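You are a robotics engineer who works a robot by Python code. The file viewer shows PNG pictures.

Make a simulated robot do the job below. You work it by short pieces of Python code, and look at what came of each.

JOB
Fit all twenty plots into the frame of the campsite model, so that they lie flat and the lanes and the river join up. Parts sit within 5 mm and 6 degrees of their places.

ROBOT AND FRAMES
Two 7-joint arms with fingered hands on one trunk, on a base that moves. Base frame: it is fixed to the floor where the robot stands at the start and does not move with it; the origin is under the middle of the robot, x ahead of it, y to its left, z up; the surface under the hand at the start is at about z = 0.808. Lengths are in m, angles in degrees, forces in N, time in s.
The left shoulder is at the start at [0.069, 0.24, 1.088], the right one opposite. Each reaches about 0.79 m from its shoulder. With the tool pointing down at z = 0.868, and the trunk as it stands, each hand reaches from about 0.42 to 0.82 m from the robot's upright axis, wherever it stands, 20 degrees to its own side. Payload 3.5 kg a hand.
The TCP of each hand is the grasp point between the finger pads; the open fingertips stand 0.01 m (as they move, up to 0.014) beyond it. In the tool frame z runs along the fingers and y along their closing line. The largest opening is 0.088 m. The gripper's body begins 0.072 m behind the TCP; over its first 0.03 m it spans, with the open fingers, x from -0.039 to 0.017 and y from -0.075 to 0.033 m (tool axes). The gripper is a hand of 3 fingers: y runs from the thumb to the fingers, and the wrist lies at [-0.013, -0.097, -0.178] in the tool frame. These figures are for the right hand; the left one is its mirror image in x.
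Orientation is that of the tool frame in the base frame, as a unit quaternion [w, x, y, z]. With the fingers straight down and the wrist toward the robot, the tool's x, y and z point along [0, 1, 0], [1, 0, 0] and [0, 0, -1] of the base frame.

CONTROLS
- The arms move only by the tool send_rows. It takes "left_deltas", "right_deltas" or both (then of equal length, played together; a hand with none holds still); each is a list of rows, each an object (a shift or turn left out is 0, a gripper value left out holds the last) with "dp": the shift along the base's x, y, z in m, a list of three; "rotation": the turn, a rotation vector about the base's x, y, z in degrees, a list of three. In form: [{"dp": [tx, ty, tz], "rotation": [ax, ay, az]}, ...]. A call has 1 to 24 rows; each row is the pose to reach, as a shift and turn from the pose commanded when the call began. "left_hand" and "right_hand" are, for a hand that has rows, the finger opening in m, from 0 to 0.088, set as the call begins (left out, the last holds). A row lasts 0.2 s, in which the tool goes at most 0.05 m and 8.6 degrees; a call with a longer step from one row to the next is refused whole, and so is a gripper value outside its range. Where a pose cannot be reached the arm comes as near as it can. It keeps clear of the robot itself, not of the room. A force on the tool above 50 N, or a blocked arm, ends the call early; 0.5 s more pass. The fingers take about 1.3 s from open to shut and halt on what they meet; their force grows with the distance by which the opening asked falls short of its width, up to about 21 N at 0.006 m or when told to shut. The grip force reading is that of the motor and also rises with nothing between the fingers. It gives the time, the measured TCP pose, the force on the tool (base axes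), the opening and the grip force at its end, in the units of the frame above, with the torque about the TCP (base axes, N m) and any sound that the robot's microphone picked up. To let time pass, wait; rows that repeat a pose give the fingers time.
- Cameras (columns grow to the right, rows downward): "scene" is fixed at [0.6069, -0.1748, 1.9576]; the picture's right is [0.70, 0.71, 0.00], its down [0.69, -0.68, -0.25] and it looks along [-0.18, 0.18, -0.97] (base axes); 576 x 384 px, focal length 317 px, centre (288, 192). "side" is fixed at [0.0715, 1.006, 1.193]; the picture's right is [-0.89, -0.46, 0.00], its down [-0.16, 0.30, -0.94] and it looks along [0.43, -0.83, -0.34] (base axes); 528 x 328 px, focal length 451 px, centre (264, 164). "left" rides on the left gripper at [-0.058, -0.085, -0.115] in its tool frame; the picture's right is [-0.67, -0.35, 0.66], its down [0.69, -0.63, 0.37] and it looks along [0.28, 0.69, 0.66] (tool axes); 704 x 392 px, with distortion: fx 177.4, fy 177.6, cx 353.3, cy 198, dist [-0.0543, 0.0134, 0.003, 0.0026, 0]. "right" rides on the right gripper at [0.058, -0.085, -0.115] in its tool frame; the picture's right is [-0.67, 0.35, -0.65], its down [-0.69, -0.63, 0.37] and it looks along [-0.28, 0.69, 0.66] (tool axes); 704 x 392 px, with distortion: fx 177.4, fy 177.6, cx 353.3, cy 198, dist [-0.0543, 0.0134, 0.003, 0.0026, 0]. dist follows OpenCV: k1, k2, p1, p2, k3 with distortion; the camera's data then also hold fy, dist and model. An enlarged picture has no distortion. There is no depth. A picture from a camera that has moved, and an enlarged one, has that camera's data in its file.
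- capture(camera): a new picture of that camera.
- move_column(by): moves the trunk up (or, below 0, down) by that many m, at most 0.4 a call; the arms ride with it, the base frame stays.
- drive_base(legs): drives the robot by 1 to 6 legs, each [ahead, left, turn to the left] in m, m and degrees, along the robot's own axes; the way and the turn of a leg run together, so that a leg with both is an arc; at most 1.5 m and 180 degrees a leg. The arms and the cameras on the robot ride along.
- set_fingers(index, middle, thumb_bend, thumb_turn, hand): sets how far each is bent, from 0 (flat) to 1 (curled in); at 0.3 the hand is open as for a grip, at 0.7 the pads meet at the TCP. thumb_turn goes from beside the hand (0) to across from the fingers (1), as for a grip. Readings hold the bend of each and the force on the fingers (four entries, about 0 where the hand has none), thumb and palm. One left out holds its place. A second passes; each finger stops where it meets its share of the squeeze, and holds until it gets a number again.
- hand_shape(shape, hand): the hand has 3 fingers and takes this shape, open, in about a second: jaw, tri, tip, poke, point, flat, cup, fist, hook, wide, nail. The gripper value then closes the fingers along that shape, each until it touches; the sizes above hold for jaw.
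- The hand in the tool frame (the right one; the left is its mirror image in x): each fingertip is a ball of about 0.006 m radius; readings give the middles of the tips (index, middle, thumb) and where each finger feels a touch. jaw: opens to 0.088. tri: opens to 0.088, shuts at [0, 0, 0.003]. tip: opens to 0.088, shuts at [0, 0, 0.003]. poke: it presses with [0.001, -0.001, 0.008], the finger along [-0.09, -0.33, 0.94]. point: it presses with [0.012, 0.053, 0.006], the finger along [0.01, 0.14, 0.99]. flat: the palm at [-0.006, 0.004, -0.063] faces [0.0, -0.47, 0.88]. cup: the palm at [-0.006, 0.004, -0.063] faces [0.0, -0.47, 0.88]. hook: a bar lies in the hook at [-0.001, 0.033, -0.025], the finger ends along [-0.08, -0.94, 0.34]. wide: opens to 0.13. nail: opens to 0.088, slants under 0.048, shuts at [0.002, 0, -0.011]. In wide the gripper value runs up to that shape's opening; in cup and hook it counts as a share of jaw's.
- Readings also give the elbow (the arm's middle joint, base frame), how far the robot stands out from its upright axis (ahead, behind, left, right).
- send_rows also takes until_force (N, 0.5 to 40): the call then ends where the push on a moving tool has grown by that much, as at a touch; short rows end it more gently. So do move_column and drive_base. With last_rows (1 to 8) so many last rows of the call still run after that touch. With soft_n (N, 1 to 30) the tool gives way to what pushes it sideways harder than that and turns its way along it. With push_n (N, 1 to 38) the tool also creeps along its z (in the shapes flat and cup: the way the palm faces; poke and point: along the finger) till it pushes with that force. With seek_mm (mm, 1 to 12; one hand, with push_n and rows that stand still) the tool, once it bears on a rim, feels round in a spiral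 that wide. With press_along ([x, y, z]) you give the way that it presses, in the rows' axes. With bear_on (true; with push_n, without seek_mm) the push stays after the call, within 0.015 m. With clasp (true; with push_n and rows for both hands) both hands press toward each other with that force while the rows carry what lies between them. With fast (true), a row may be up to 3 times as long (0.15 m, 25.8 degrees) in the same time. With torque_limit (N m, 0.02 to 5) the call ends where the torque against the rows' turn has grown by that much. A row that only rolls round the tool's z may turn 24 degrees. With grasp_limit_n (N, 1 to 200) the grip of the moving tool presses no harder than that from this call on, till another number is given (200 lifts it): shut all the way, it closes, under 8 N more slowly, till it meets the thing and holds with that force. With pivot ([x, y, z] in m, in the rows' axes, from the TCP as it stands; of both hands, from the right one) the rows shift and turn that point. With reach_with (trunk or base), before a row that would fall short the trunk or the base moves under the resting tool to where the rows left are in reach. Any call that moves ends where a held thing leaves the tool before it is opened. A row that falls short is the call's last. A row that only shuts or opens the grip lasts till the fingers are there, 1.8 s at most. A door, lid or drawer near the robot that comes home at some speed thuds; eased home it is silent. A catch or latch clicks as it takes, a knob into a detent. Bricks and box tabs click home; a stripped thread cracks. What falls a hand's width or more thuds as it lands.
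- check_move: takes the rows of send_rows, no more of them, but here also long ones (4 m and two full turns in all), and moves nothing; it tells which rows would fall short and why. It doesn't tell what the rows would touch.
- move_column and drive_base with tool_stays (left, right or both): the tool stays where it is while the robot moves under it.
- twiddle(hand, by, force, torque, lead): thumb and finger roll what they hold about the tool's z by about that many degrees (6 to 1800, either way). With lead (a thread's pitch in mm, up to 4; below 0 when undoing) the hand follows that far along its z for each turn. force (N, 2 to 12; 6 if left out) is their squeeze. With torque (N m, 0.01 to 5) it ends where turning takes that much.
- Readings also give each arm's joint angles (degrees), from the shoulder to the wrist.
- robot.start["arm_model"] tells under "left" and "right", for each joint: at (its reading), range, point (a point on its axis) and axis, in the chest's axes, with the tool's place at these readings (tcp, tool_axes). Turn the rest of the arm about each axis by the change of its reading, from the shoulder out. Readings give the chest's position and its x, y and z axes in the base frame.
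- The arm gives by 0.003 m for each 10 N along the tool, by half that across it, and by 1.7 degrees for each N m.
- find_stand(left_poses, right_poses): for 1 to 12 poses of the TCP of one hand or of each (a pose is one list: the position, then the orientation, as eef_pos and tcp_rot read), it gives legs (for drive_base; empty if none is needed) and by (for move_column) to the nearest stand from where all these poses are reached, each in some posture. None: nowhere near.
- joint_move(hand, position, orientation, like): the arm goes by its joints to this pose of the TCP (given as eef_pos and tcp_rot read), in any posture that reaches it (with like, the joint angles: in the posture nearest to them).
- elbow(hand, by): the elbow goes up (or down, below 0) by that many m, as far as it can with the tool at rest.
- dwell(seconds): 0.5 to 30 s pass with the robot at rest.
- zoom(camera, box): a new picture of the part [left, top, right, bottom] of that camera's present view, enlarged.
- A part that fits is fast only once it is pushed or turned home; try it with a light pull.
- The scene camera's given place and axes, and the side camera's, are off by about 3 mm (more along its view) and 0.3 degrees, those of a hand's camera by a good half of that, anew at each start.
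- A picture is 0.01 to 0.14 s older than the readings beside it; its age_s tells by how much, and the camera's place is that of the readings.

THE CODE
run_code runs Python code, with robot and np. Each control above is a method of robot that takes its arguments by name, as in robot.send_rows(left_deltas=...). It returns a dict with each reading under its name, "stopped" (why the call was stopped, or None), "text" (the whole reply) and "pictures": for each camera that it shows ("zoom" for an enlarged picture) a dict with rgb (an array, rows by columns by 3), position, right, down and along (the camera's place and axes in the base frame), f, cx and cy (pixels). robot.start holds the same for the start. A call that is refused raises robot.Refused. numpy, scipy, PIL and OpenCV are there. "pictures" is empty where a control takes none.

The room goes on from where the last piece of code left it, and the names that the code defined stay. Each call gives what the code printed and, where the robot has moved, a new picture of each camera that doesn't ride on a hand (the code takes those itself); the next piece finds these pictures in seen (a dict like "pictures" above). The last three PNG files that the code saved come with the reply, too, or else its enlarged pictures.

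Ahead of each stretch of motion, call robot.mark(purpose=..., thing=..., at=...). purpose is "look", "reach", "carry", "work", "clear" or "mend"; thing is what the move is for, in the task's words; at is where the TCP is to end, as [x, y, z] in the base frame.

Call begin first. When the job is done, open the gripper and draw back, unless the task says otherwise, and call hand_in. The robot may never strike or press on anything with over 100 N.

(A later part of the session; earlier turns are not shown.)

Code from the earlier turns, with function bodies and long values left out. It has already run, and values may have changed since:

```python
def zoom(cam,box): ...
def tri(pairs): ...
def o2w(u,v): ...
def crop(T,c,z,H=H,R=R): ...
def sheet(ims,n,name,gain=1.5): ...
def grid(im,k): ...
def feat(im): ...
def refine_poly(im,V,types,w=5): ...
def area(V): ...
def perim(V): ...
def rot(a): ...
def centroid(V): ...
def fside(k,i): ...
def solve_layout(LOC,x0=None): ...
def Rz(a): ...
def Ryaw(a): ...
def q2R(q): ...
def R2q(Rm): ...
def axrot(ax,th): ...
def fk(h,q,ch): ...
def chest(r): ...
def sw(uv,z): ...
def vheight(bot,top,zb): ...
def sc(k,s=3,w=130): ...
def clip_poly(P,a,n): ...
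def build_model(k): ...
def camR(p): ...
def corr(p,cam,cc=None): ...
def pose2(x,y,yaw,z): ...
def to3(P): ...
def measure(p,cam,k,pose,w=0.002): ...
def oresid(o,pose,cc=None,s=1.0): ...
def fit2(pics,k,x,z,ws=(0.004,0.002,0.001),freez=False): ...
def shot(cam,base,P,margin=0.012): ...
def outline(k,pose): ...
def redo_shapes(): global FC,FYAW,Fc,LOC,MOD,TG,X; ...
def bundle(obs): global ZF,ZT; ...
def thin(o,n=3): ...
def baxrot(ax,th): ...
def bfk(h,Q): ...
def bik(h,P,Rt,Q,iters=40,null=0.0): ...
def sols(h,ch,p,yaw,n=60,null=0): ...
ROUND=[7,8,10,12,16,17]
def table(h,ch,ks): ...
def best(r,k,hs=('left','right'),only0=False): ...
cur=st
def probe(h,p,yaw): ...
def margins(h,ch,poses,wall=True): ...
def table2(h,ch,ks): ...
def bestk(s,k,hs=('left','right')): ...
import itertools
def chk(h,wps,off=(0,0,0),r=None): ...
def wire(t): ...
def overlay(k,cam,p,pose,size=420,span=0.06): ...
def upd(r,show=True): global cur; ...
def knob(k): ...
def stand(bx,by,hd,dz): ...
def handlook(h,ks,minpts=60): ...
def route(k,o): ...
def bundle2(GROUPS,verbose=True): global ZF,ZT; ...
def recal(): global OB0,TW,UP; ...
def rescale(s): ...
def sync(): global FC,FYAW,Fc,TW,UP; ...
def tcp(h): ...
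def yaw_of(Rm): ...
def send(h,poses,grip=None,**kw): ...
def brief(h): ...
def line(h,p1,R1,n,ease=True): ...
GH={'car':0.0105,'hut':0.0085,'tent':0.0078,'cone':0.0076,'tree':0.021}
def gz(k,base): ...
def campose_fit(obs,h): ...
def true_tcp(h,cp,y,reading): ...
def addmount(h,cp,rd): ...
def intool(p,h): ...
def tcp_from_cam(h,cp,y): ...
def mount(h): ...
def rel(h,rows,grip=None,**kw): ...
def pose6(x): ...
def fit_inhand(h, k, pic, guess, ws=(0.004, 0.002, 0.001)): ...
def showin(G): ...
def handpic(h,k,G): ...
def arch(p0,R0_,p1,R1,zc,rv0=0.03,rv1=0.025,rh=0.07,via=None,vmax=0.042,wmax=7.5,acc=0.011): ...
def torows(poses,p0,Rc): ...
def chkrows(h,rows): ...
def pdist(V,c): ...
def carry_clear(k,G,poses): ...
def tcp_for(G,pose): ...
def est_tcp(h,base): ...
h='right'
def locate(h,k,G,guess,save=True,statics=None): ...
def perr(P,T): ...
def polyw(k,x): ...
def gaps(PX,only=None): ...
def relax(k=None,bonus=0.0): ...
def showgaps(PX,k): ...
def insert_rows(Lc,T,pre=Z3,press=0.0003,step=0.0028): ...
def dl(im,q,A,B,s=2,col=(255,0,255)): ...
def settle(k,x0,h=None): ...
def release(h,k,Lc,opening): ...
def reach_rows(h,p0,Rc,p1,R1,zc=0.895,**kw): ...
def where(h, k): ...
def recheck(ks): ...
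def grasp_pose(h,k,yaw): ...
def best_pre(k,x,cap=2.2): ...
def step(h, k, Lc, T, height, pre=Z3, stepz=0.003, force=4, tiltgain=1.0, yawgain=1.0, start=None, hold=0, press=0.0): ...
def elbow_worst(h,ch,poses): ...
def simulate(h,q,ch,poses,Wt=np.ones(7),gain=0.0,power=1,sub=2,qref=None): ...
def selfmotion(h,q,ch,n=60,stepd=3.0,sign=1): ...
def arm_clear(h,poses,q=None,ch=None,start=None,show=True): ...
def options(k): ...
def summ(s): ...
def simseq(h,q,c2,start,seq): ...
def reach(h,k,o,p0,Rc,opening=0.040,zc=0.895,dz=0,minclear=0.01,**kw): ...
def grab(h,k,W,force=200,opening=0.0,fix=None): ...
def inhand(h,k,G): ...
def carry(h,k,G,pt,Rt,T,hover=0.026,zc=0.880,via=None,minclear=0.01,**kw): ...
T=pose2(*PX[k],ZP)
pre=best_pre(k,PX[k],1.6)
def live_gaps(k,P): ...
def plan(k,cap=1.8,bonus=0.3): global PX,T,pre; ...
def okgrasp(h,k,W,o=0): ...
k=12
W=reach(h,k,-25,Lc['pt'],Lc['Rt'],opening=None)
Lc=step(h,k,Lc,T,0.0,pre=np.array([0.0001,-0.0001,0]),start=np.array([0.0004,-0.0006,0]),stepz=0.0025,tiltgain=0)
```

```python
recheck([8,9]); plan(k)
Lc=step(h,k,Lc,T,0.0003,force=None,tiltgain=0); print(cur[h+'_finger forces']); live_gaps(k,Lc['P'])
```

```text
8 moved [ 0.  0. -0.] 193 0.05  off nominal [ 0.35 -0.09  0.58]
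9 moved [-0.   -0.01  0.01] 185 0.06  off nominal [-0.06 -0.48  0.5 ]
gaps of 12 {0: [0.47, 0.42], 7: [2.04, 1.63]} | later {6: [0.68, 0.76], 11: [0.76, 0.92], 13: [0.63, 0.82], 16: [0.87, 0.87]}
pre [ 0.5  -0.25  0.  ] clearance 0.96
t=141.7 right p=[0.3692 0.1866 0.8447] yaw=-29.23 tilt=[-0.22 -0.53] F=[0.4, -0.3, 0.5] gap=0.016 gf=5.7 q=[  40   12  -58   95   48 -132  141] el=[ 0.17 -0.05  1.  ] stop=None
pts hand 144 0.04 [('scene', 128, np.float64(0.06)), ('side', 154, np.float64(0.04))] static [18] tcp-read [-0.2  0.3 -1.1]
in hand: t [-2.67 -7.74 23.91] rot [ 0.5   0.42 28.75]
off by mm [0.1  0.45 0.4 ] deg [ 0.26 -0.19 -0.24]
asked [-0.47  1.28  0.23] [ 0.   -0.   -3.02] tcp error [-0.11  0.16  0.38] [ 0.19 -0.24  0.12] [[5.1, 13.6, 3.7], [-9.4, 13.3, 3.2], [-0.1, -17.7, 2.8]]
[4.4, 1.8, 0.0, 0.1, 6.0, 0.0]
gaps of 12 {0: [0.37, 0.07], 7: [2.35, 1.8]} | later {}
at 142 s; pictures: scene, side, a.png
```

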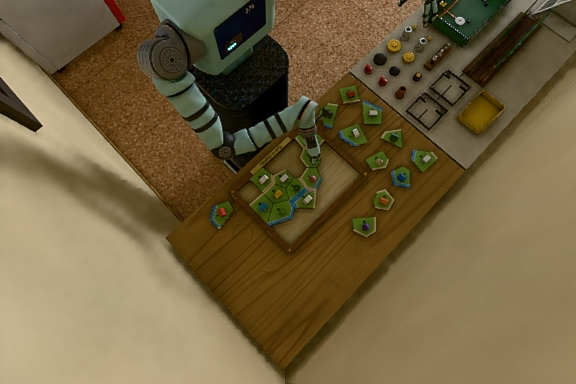

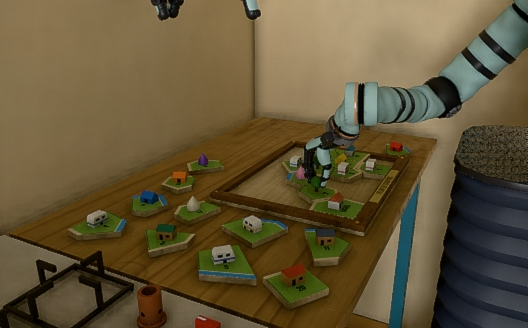

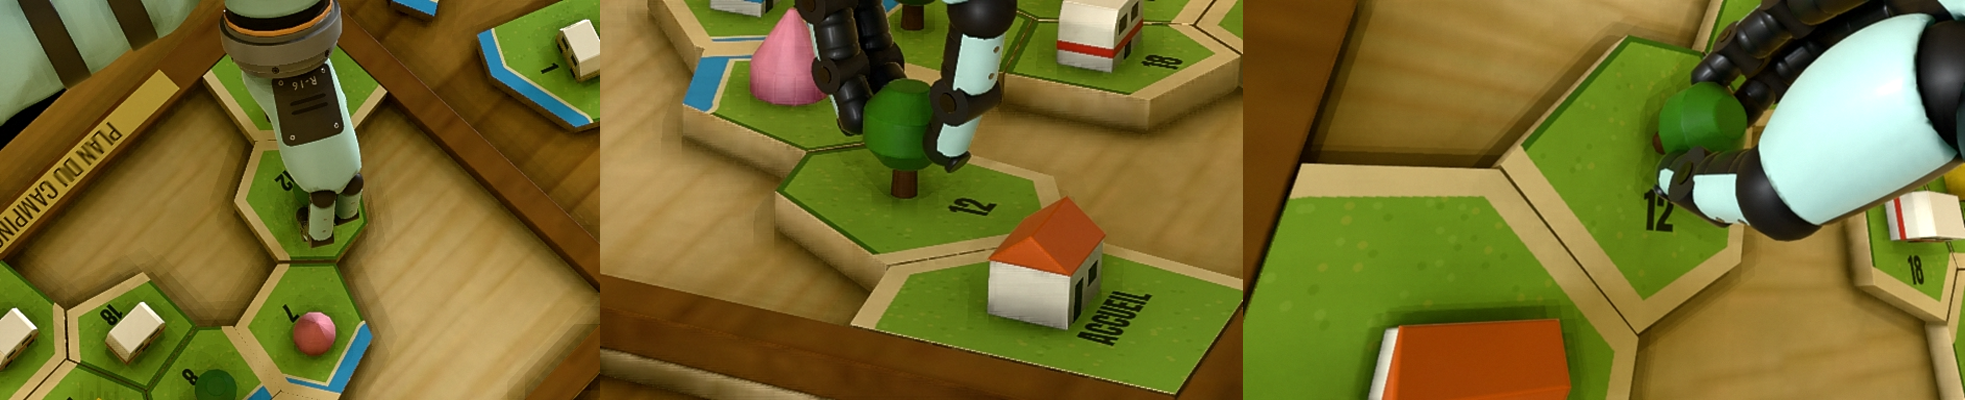

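```python
release(h,k,Lc,0.040)
k=2; W=reach(h,k,0,Lc['pt'],Lc['Rt'],opening=None)
if W and okgrasp(h,k,W):
    print(cur['stands out']); recheck([7,12]); plan(k,1.8); G,pt,Rt=grab(h,k,W,force=6)
    if cur[h+'_finger forces'][4]>1.5: Lc=carry(h,k,G,pt,Rt,(T[0],T[1]+pre),hover=0.026)
```

```text
t=143.1 right p=[0.3691 0.1864 0.8448] yaw=-29.23 tilt=[-0.32 -0.59] F=[0.4, 0.6, -0.3] gap=0.0396 gf=0.1 q=[  40   12  -58   95   48 -132  141] el=[ 0.17 -0.05  1.  ] stop=None
shift on release [-0.11 -0.47  0.46] 89 0.06 off target [-0.01 -0.02  0.22]
gaps of 12 {0: [0.36, 0.53], 7: [1.97, 1.69]} | later {}
arm: table 0.136 wall 0.038 knobs 0.133 joints 13 end [ 29  85 -66  92 150 -46 -86] [ 0.05 -0.32  1.19]
t=147.5 right p=[ 0.2816 -0.1958  0.8223] yaw=73.20 tilt=[0.13 0.1 ] F=[0.5, 0.2, -0.1] gap=0.0404 gf=0.0 q=[ 27  84 -64  92 149 -46 -85] el=[ 0.05 -0.32  1.19] stop=None
seen [(2, 153), (19, 195), (14, 115)] knob foot in tool [-2.8 -0.9 10.1] yaw diff -0.23
tcp off plan [-0.92 -0.43 -0.64]
[0.464, 0.259, 0.604, 0.595]
7 moved [ 0.02 -0.01  0.06] 181 0.06  off nominal [ 0.87 -0.75  0.71]
12 moved [ 0.    0.01 -0.15] 202 0.07  off nominal [-0.11  0.24 -0.03]
gaps of 2 {9: [1.12, 1.49], 7: [0.24, 0.4], -1: [0.64, 0.14]} | later {1: [0.78, 0.92], 3: [0.87, 0.7], 6: [0.77, 0.81]}
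pre [-0.25  1.5   0.  ] clearance 0.39
t=149.3 right p=[ 0.2812 -0.1953  0.822 ] yaw=73.20 tilt=[0.13 0.1 ] F=[0.4, 0.0, 0.1] gap=0.0181 gf=5.7 q=[ 27  84 -64  92 149 -46 -85] el=[ 0.05 -0.32  1.19] stop=None
[[0.0048, 0.0132, 0.0031], [-0.0096, 0.0131, 0.0036], [0.0006, -0.0176, 0.0026]] [[0.0054, 0.0094, 0.0048], [-0.0093, 0.0081, 0.0048], [0.0004, -0.0122, 0.0019]] [2.9, 2.6, 0.0, 0.1, 5.3, 0.1]
in hand: t [-2.83 -6.85 10.12] rot [-0.26  0.19  0.23]
in hand: t [-2.83 -9.    9.67] rot [-0.21 -0.09 -1.  ]
154 0.023
16 rows, clearance (np.float64(0.0136), 7) OK
arm: table 0.157 wall 0.036 knobs 0.106 joints 14 end [ 61  24 -74  71  47 -69  93] [ 0.25 -0.08  1.09]
t=153.6 right p=[0.5074 0.1581 0.8561] yaw=1.30 tilt=[-0.49  0.32] F=[-0.7, 0.6, -0.8] gap=0.0173 gf=6.3 q=[ 63  27 -72  76  51 -75  93] el=[ 0.25 -0.09  1.1 ] stop=None
pts hand 154 0.03 [('scene', 118, np.float64(0.06)), ('side', 165, np.float64(0.08))] static [7, 9, 17, 13] tcp-read [ 0.8  1.3 -0.7]
in hand: t [-2.97 -9.34 10.11] rot [ 0.92  1.26 -0.5 ]
off by mm [ 1.02 -0.1  25.81] deg [0.48 1.53 0.54]
tcp off plan [1.38 0.17 0.19] [[4.8, 13.2, 3.1], [-9.6, 13.1, 3.6], [0.6, -17.6, 2.6]] [2.7, 2.9, 0.0, 0.1, 5.6, 0.1]
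at 154 s; pictures: scene, side, b.png, a.png
```

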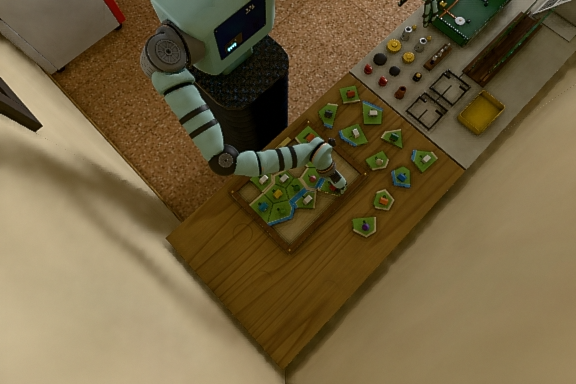

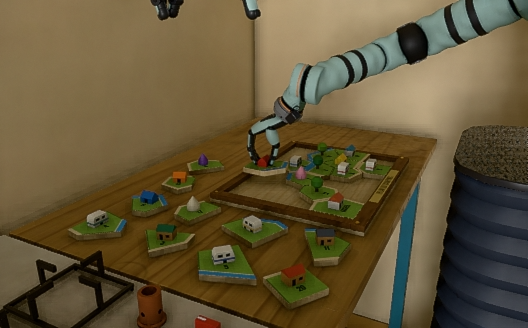

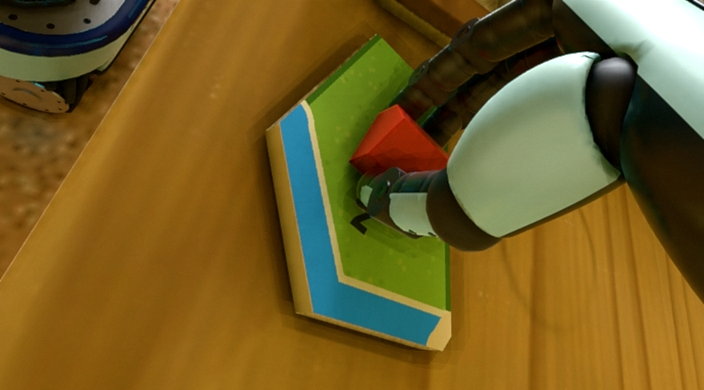

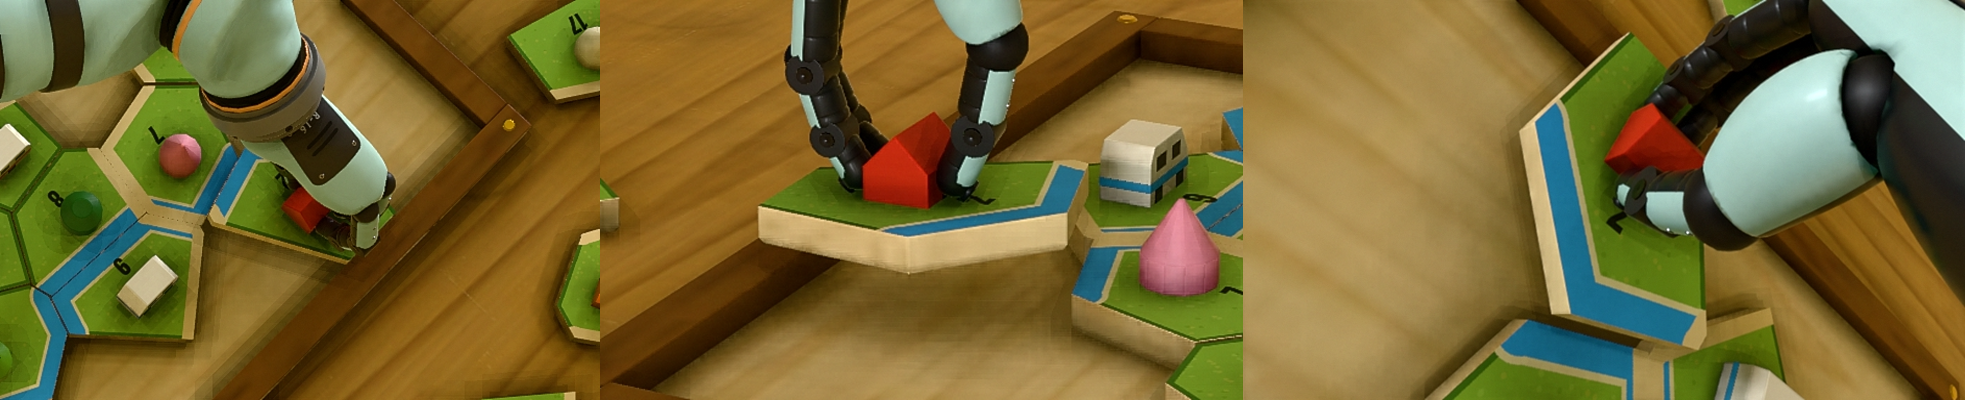

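```python
pre=np.array([-0.0007,0.0045,0])
Lc=step(h,k,Lc,T,0.0142,pre=pre,start=pre,force=None,stepz=0.003); print(cur[h+'_finger forces']); live_gaps(k,Lc['P'])
```

```text
t=154.8 right p=[0.5056 0.1623 0.8444] yaw=0.65 tilt=[-0.4  -1.22] F=[-0.1, 0.0, -0.7] gap=0.0188 gf=5.9 q=[ 62  26 -72  76  48 -74  95] el=[ 0.25 -0.08  1.1 ] stop=None
pts hand 155 0.04 [('scene', 121, np.float64(0.07)), ('side', 168, np.float64(0.07))] static [9, 17, 13] tcp-read [ 0.2  0.5 -0.8]
in hand: t [-2.66 -9.72  9.92] rot [ 2.41  0.51 -1.73]
off by mm [-2.55  5.27 14.17] deg [ 1.95 -0.58 -1.18]
asked [ -1.71   3.1  -11.4 ] [-0.48 -1.53 -0.54] tcp error [-1.43  0.4  -0.21] [0.44 0.17 0.03] [[4.8, 13.2, 3.1], [-9.6, 13.1, 3.6], [-0.2, -18.3, 2.1]]
[3.4, 2.0, 0.0, 0.1, 5.4, 0.1]
gaps of 2 {9: [6.13, 6.6], 7: [-1.39, -0.25], -1: [2.43, 2.78]} | later {}
at 155 s; pictures: scene, side, a.png
```

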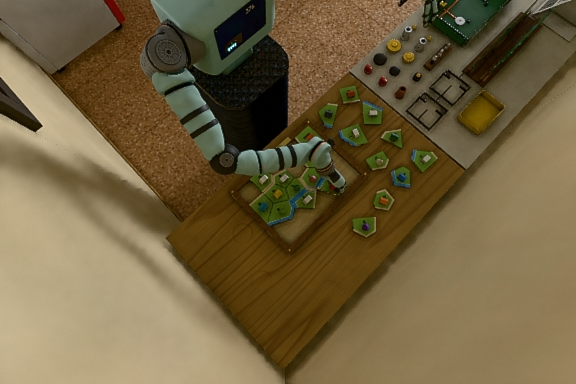

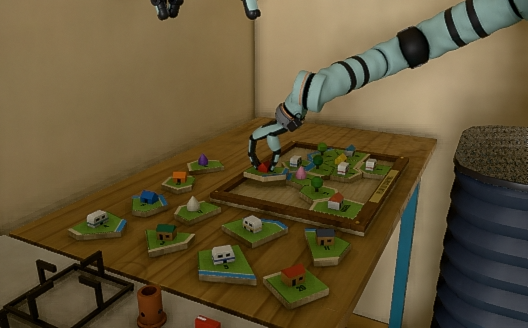

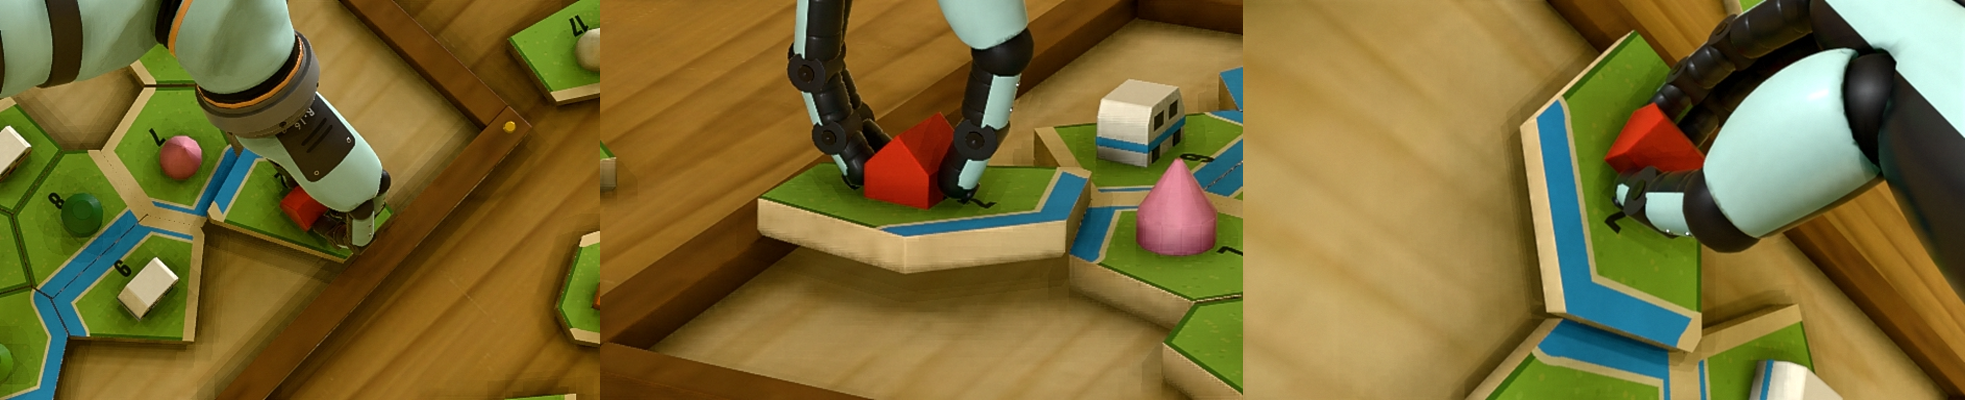

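```python
pre=np.array([-0.0008,0.005,0])
Lc=step(h,k,Lc,T,0.0132,pre=pre,start=pre,force=None); print(cur[h+'_finger forces']); live_gaps(k,Lc['P'])
```

```text
t=155.4 right p=[0.506  0.1623 0.8432] yaw=1.72 tilt=[-2.34 -0.76] F=[0.5, -0.7, -0.4] gap=0.0188 gf=6.1 q=[ 62  25 -73  74  48 -75  93] el=[ 0.25 -0.08  1.1 ] stop=None
pts hand 155 0.04 [('scene', 123, np.float64(0.07)), ('side', 161, np.float64(0.07))] static [9, 17, 13] tcp-read [ 1.1  0.8 -0.9]
in hand: t [-2.67 -9.75  9.9 ] rot [ 2.44  0.54 -1.76]
off by mm [-0.4   5.32 12.22] deg [ 0.11 -0.14 -0.16]
asked [ 1.78  0.26 -1.18] [-1.95  0.58  1.18] tcp error [ 0.42  0.29 -0.96] [ 0.08 -0.18 -0.12] [[4.8, 13.2, 3.1], [-9.6, 13.1, 3.6], [-0.2, -18.3, 2.1]]
[3.3, 2.0, 0.0, 0.0, 5.3, 0.0]
gaps of 2 {9: [6.21, 6.59], 7: [1.23, 1.53], -1: [0.92, 0.53]} | later {}
at 155 s; pictures: scene, side, a.png
```

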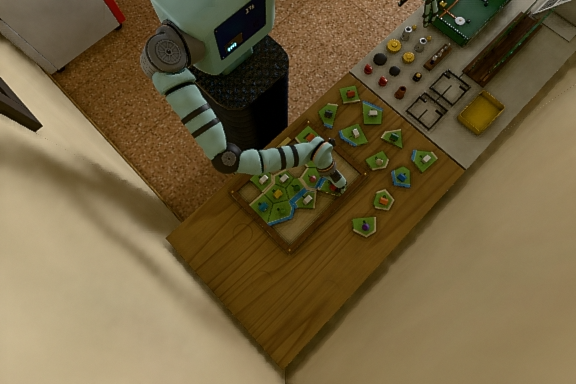

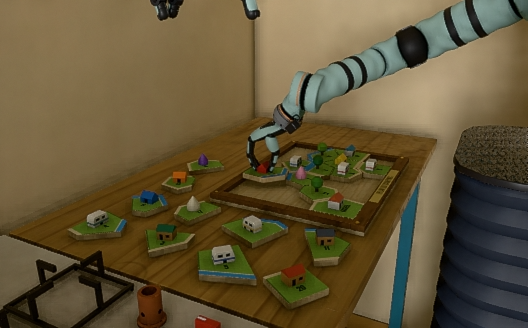

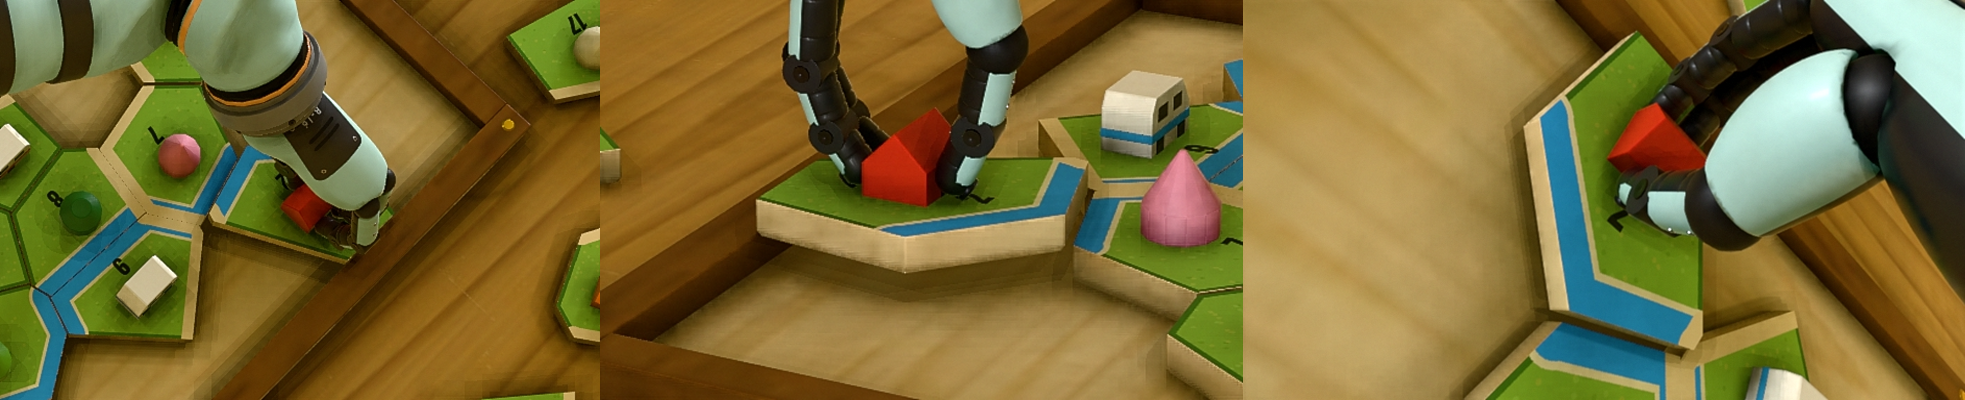

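```python
Lc=step(h,k,Lc,T,0.0002,pre=np.array([-0.0002,0.0012,0]),stepz=0.0025,tiltgain=0,yawgain=0); print(cur[h+'_finger forces']); recheck([7,9]); live_gaps(k,Lc['P'])
```

```text
t=156.7 right p=[0.5071 0.1587 0.8314] yaw=1.72 tilt=[-2.26 -0.84] F=[-0.1, 0.4, -0.9] gap=0.0189 gf=6.0 q=[ 61  24 -73  72  47 -72  93] el=[ 0.25 -0.08  1.09] stop=None
pts hand 155 0.02 [('scene', 122, np.float64(0.07)), ('side', 167, np.float64(0.05))] static [9, 13, 16] tcp-read [ 0.8  0.2 -1. ]
in hand: t [-2.57 -9.93  9.82] rot [ 2.66  0.4  -1.93]
off by mm [0.21 0.78 1.09] deg [ 0.4  -0.24 -0.4 ]
asked [  0.2   -4.12 -12.02] [-0.  0.  0.] tcp error [ 0.61 -0.55  0.81] [ 0.07  0.05 -0.08] [[5.2, 12.7, 2.3], [-8.8, 11.6, 4.1], [-0.2, -18.3, 2.1]]
[3.2, 1.9, 0.0, 0.0, 5.2, 0.0]
7 moved [-0.   -0.01  0.01] 149 0.06  off nominal [ 0.87 -0.75  0.72]
9 moved [-0.    0.    0.01] 185 0.06  off nominal [-0.06 -0.48  0.51]
gaps of 2 {9: [2.1, 2.5], 7: [0.45, 0.96], -1: [0.17, -0.05]} | later {}
at 157 s; pictures: scene, side, a.png
```

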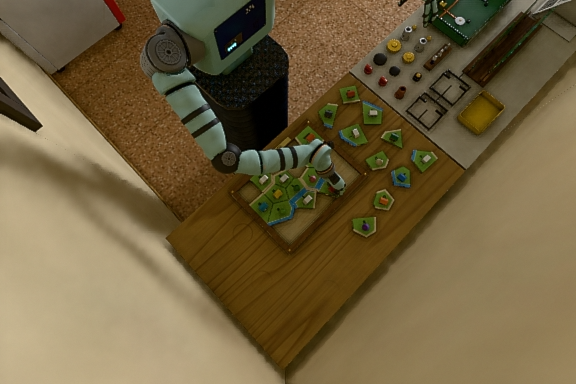

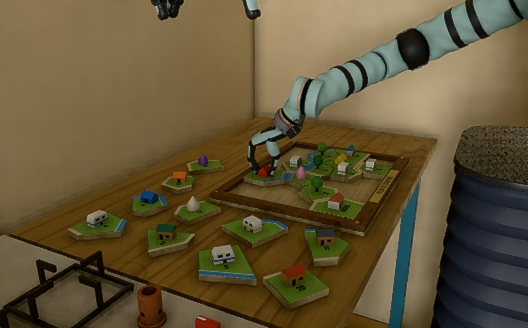

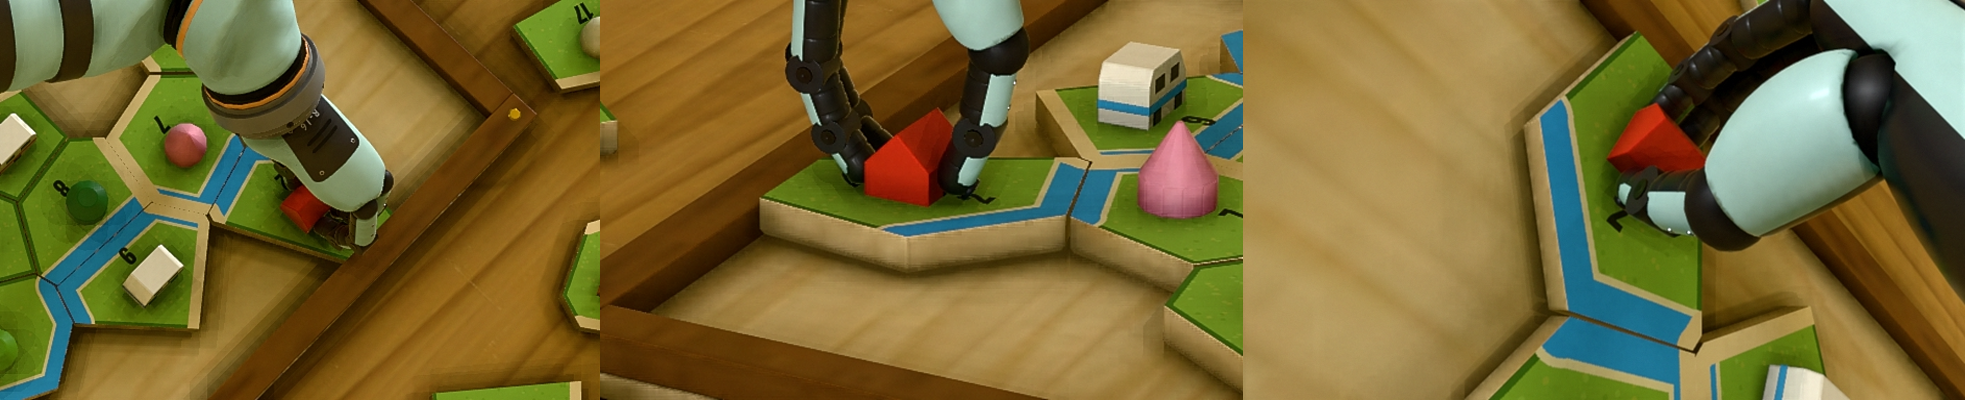

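```python
Lc=step(h,k,Lc,T,0.0,pre=np.array([0.0001,-0.0001,0]),force=None,tiltgain=0,yawgain=0); print(cur[h+'_finger forces']); recheck([7]); live_gaps(k,Lc['P'])
```

```text
t=157.2 right p=[0.5067 0.1573 0.8313] yaw=1.72 tilt=[-2.26 -0.84] F=[1.5, 0.9, 0.7] gap=0.0179 gf=5.7 q=[ 61  24 -73  72  47 -72  93] el=[ 0.25 -0.08  1.09] stop=None
pts hand 156 0.03 [('scene', 120, np.float64(0.07)), ('side', 171, np.float64(0.08))] static [9, 13, 16] tcp-read [ 0.8  0.6 -0.7]
in hand: t [-2.67 -9.85  9.88] rot [ 2.21  0.47 -2.07]
off by mm [-0.17  0.22  0.08] deg [-0.08 -0.26 -0.53]
asked [-0.11 -0.88 -1.09] [-0.  0.  0.] tcp error [-0.37  0.43  0.14] [-0.03 -0.08  0.01] [[5.2, 12.6, 3.0], [-9.9, 12.2, 3.0], [-0.2, -18.3, 2.1]]
[2.5, 2.8, 0.1, 0.0, 6.4, 0.1]
7 moved [ 0. -0.  0.] 147 0.06  off nominal [ 0.87 -0.76  0.72]
gaps of 2 {9: [1.42, 1.84], 7: [-0.16, 0.45], -1: [0.47, 0.35]} | later {}
at 157 s; pictures: scene, side, a.png
```

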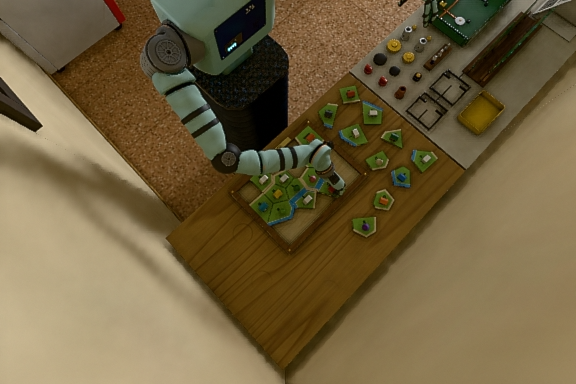

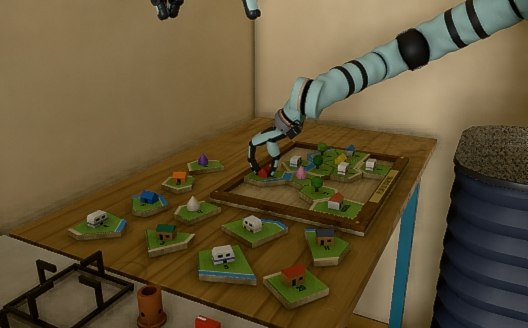

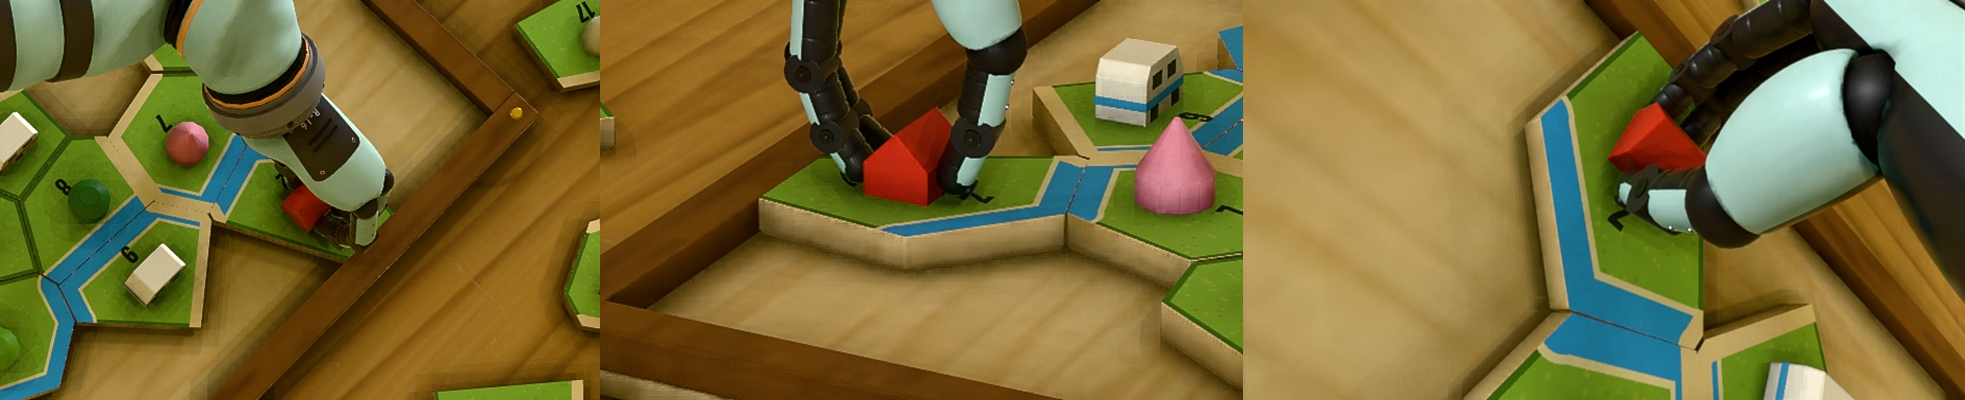

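```python
release(h,k,Lc,0.040)
LcR=Lc
LK=[1,3,4,5,6,11,13,16,17,20]
def options(k): return [-60,-30,0,30,60] if k in ROUND else [0,-90,90]
res={}
for bx in (-0.10,-0.06,-0.03,0.0):
  for by in (0.03,0.08,0.13,0.17,0.21,0.26):
      for dz in (-0.03,0.01,0.05,0.09,0.13):
        res[(bx,by,dz)]=table2('left',stand(bx,by,0,dz),LK)
def bk(s,k_,j=None): return max((int((v.min() if j is None else v[j])-(0 if o==0 or k_ in ROUND else 6)),o) for (kk,o),v in res[s].items() if kk==k_)
for k_ in LK: print(k_,[(s,bk(s,k_)) for s in sorted(res,key=lambda s:-bk(s,k_)[0])[:4]])
B={s:np.array([bk(s,k_)[0] for k_ in LK]) for s in res}
for n in (1,2):
    sc_=sorted(((np.max([B[s] for s in c],0),c) for c in itertools.combinations(res,n)),key=lambda x:-np.sort(x[0])[:3].sum())
    for v,c in sc_[:6]: print(c,[dict(zip(LK,B[s].tolist())) for s in c])
print(B[(-0.06,0.21,0.13)])
```

```text
t=158.9 right p=[0.5066 0.1574 0.8312] yaw=1.72 tilt=[-2.34 -0.76] F=[-0.2, -0.1, 1.6] gap=0.0388 gf=0.0 q=[ 61  24 -73  72  47 -72  92] el=[ 0.25 -0.08  1.09] stop=None
shift on release [ 0.01 -0.18 -0.04] 105 0.06 off target [-0.16  0.05 -0.57]
gaps of 2 {9: [1.27, 1.69], 7: [-0.26, 0.39], -1: [0.48, 0.39]} | later {}
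1 [((-0.1, 0.03, 0.09), (30, 0)), ((-0.1, 0.03, 0.13), (30, 0)), ((-0.1, 0.08, 0.09), (30, 0)), ((-0.1, 0.08, 0.13), (30, 0))]
3 [((-0.1, 0.13, -0.03), (30, 0)), ((-0.1, 0.17, -0.03), (30, 0)), ((-0.1, 0.17, 0.01), (30, 0)), ((-0.1, 0.21, -0.03), (30, 0))]
4 [((-0.06, 0.13, -0.03), (30, 0)), ((-0.03, 0.03, -0.03), (30, 0)), ((-0.03, 0.08, -0.03), (30, 0)), ((-0.03, 0.08, 0.01), (30, 0))]
5 [((-0.1, 0.03, -0.03), (30, 0)), ((-0.1, 0.03, 0.01), (30, 0)), ((-0.06, 0.03, -0.03), (30, 0)), ((-0.06, 0.03, 0.01), (30, 0))]
6 [((0.0, 0.21, -0.03), (22, 0)), ((0.0, 0.26, -0.03), (22, 0)), ((0.0, 0.17, -0.03), (16, 0)), ((0.0, 0.26, 0.01), (12, 0))]
11 [((-0.1, 0.03, 0.09), (30, 0)), ((-0.1, 0.03, 0.13), (30, 0)), ((-0.1, 0.08, 0.09), (30, 0)), ((-0.1, 0.08, 0.13), (30, 0))]
13 [((0.0, 0.13, 0.01), (13, 0)), ((0.0, 0.13, 0.05), (12, 0)), ((-0.03, 0.26, -0.03), (11, 0)), ((0.0, 0.08, 0.05), (10, 0))]
16 [((0.0, 0.08, 0.09), (12, 30)), ((0.0, 0.03, 0.09), (10, 30)), ((0.0, 0.13, 0.05), (8, 0)), ((-0.03, 0.03, 0.05), (6, 30))]
17 [((-0.1, 0.08, 0.09), (30, 0)), ((-0.1, 0.13, 0.09), (30, 0)), ((-0.1, 0.17, 0.01), (30, -60)), ((-0.1, 0.17, 0.05), (30, -30))]
20 [((-0.1, 0.03, 0.09), (27, 0)), ((-0.1, 0.03, 0.13), (26, 0)), ((-0.06, 0.03, 0.09), (26, 0)), ((-0.06, 0.03, 0.13), (26, 0))]
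((0.0, 0.03, 0.05),) [{1: 21, 3: 30, 4: 21, 5: 30, 6: -11, 11: 9, 13: -3, 16: 2, 17: 6, 20: 12}]
((0.0, 0.08, 0.05),) [{1: 18, 3: 30, 4: 30, 5: 25, 6: -50, 11: 9, 13: 10, 16: 4, 17: 13, 20: 13}]
((0.0, 0.13, 0.05),) [{1: 16, 3: 30, 4: 30, 5: 13, 6: -50, 11: 4, 13: 12, 16: 8, 17: 16, 20: 17}]
((0.0, 0.08, 0.09),) [{1: 27, 3: 30, 4: 12, 5: 19, 6: -4, 11: 16, 13: -50, 16: 12, 17: 20, 20: 19}]
((-0.03, 0.13, 0.01),) [{1: 8, 3: 30, 4: 30, 5: 17, 6: -50, 11: 1, 13: 6, 16: 6, 17: 14, 20: 10}]
((-0.03, 0.08, 0.01),) [{1: 11, 3: 30, 4: 30, 5: 28, 6: -50, 11: 8, 13: 2, 16: 0, 17: 11, 20: 5}]
((0.0, 0.08, 0.09), (0.0, 0.26, 0.01)) [{1: 27, 3: 30, 4: 12, 5: 19, 6: -4, 11: 16, 13: -50, 16: 12, 17: 20, 20: 19}, {1: 1, 3: 26, 4: 2, 5: -50, 6: 12, 11: -50, 13: 8, 16: -50, 17: 30, 20: 2}]
((0.0, 0.08, 0.09), (0.0, 0.17, -0.03)) [{1: 27, 3: 30, 4: 12, 5: 19, 6: -4, 11: 16, 13: -50, 16: 12, 17: 20, 20: 19}, {1: -5, 3: 30, 4: 30, 5: 13, 6: 16, 11: -50, 13: 1, 16: 0, 17: 13, 20: 7}]
((0.0, 0.08, 0.09), (0.0, 0.21, -0.03)) [{1: 27, 3: 30, 4: 12, 5: 19, 6: -4, 11: 16, 13: -50, 16: 12, 17: 20, 20: 19}, {1: -17, 3: 30, 4: 22, 5: 3, 6: 22, 11: -50, 13: 0, 16: -6, 17: 18, 20: 5}]
((0.0, 0.08, 0.09), (0.0, 0.26, -0.03)) [{1: 27, 3: 30, 4: 12, 5: 19, 6: -4, 11: 16, 13: -50, 16: 12, 17: 20, 20: 19}, {1: -4, 3: 30, 4: 9, 5: -50, 6: 22, 11: -50, 13: 4, 16: -50, 17: 29, 20: 1}]
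((0.0, 0.03, 0.09), (0.0, 0.21, -0.03)) [{1: 30, 3: 12, 4: -50, 5: 30, 6: 0, 11: 17, 13: -50, 16: 10, 17: 13, 20: 21}, {1: -17, 3: 30, 4: 22, 5: 3, 6: 22, 11: -50, 13: 0, 16: -6, 17: 18, 20: 5}]
((0.0, 0.08, 0.09), (0.0, 0.13, -0.03)) [{1: 27, 3: 30, 4: 12, 5: 19, 6: -4, 11: 16, 13: -50, 16: 12, 17: 20, 20: 19}, {1: -3, 3: 30, 4: 30, 5: 22, 6: 11, 11: -50, 13: 4, 16: -50, 17: 5, 20: 4}]
[ 24 -50 -50 -50 -50  28 -50 -50  30  -3]
at 159 s; pictures: scene, side, 1020_zoom.png
```

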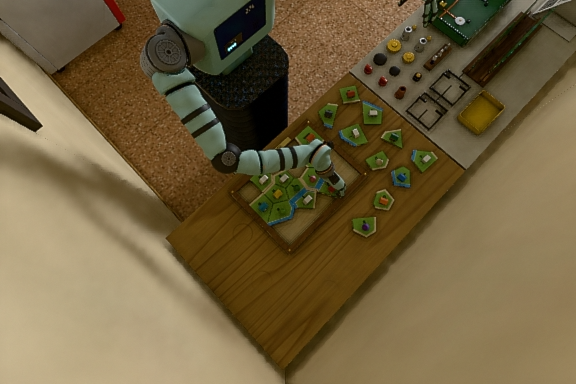

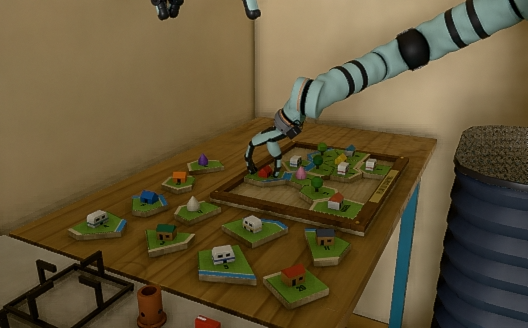

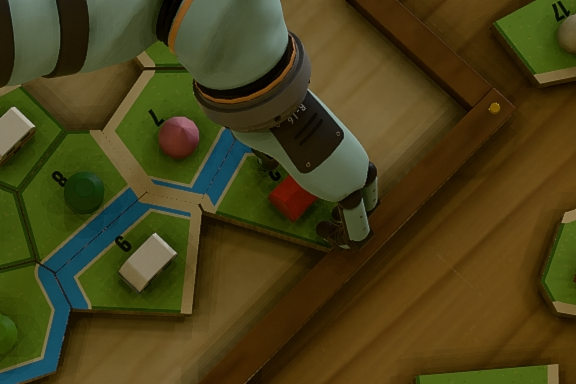

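```python
parkP=np.array([0.40,-0.14,1.09]); parkR=Ryaw(0)
psR=arch(LcR['pt'],LcR['Rt'],parkP,parkR,0.93,rv1=0.0); psR=arch(LcR['pt'],LcR['Rt'],parkP+[0,0,1e-5],parkR,0.90,via=[[0.46,0.03,1.0]]) 
def arch2(p0,R0_,p1,R1,z0,z1,**kw):
    # rise to z0, slope to a point at z1 over p1, then end at p1
    return arch(p0,R0_,p1,R1,min(z0,z1),**kw)
arm_clear('right',psR); print(len(psR),chkrows('right',torows(psR,LcR['pt'],LcR['Rt'])))
h='left'; bl=robot.capture(camera='left')['pictures']['left']; addmount('left',bl,cur); pl,Rl=est_tcp('left',bl)
for seq in ([(11,0,'both'),(1,0,'both'),(17,-20,'both')],[(1,0,'both'),(11,0,'both'),(17,-20,'both')],[(17,-20,'both'),(11,0,'both'),(1,0,'both')],[(17,-20,'both'),(1,0,'both'),(11,0,'both')]):
    simseq('left',cur['left_joint angles'],chest(cur),tcp('left'),seq); print()
print(pl,cur['left_joint angles'])
```

```text
arm: table 0.164 wall 0.048 knobs 0.113 joints 23 end [ 56  97 -50 121  90 -68  68] [ 0.06 -0.32  1.29]
15 OK
11 0 pick  arm: table 0.270 wall 0.834 knobs 0.230 joints 0 end [-66 147  35 120 -35 -30 144] [0.15 0.64 1.35]
11 0 place arm: table 0.277 wall 0.800 knobs 0.237 joints 0 end [-66 147  64 106  71 -94 149] [0.16 0.63 1.36]
1 0 pick  arm: table 0.405 wall 0.826 knobs 0.369 joints 0 end [ -66  147   49   51  133 -127  172] [0.16 0.63 1.36]
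1 0 place arm: table 0.458 wall 0.884 knobs 0.453 joints 0 end [-61 134  66  90  92 -89 129] [0.1  0.67 1.37]
17 -20 pick  arm: table 0.461 wall 0.902 knobs 0.460 joints 0 end [-66 136  49  51 140 -38  24] [0.12 0.67 1.35]
17 -20 place arm: table 0.462 wall 0.833 knobs 0.460 joints 0 end [ -11  116   47  144  116 -114  156] [0.   0.71 1.37]

1 0 pick  arm: table 0.346 wall 0.827 knobs 0.311 joints 0 end [-66 147  50 102  93 -77 172] [0.16 0.63 1.36]
1 0 place arm: table 0.353 wall 0.868 knobs 0.318 joints 0 end [-66 147  54  84  99 -27  82] [0.16 0.63 1.36]
11 0 pick  arm: table 0.409 wall 0.886 knobs 0.376 joints 0 end [-66 114  52  86 164 -73 -34] [0.01 0.73 1.33]
11 0 place arm: table 0.417 wall 0.905 knobs 0.393 joints 0 end [-58 132  50  98 110 -46  68] [0.09 0.68 1.37]
17 -20 pick  arm: table 0.425 wall 0.882 knobs 0.400 joints 0 end [ -66  147   99    2  164 -116  -43] [0.15 0.62 1.38]
17 -20 place arm: table 0.468 wall 0.880 knobs 0.464 joints 0 end [ -31  107  106  131  152 -111   64] [-0.03  0.73  1.35]

17 -20 pick  arm: table 0.351 wall 0.885 knobs 0.318 joints 0 end [-66 147  49  69 121  11  -4] [0.16 0.63 1.36]
17 -20 place arm: table 0.433 wall 0.707 knobs 0.417 joints 0 end [ -66  147   91  139  164  137 -124] [0.15 0.62 1.38]
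11 0 pick  arm: table 0.450 wall 0.721 knobs 0.434 joints 0 end [-56  86  63 107 160 -26 -51] [-0.11  0.74  1.27]
11 0 place arm: table 0.457 wall 0.838 knobs 0.419 joints 0 end [ -66  138   76  111   65 -108  137] [0.12 0.66 1.37]
1 0 pick  arm: table 0.460 wall 0.831 knobs 0.426 joints 0 end [ -66  147   67   42  120 -155  171] [0.16 0.63 1.37]
1 0 place arm: table 0.460 wall 0.882 knobs 0.455 joints 0 end [ -63  127   86   94   84 -107  124] [0.08 0.69 1.37]

17 -20 pick  arm: table 0.351 wall 0.885 knobs 0.318 joints 0 end [-66 147  49  69 121  11  -4] [0.16 0.63 1.36]
17 -20 place arm: table 0.433 wall 0.707 knobs 0.417 joints 0 end [ -66  147   91  139  164  137 -124] [0.15 0.62 1.38]
1 0 pick  arm: table 0.460 wall 0.720 knobs 0.434 joints 0 end [ -66  147   71   38  164  156 -145] [0.16 0.63 1.37]
1 0 place arm: table 0.461 wall 0.881 knobs 0.456 joints 0 end [ -66  125  107   98  164  121 -133] [0.06 0.7  1.37]
11 0 pick  arm: table 0.339 wall 0.908 knobs 0.396 joints 0 end [  32   70   97   97  164  126 -172] [0.05 0.74 1.17]
11 0 place arm: table 0.317 wall 0.923 knobs 0.373 joints 0 end [  33   68   28  115   64  163 -147] [0.09 0.72 1.16]

[0.34037663 0.60463434 1.18469078] [-6.8, 101.5, 30.2, 119.1, 113.6, -83.5, 58.7]
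at 159 s; pictures: scene, side
```

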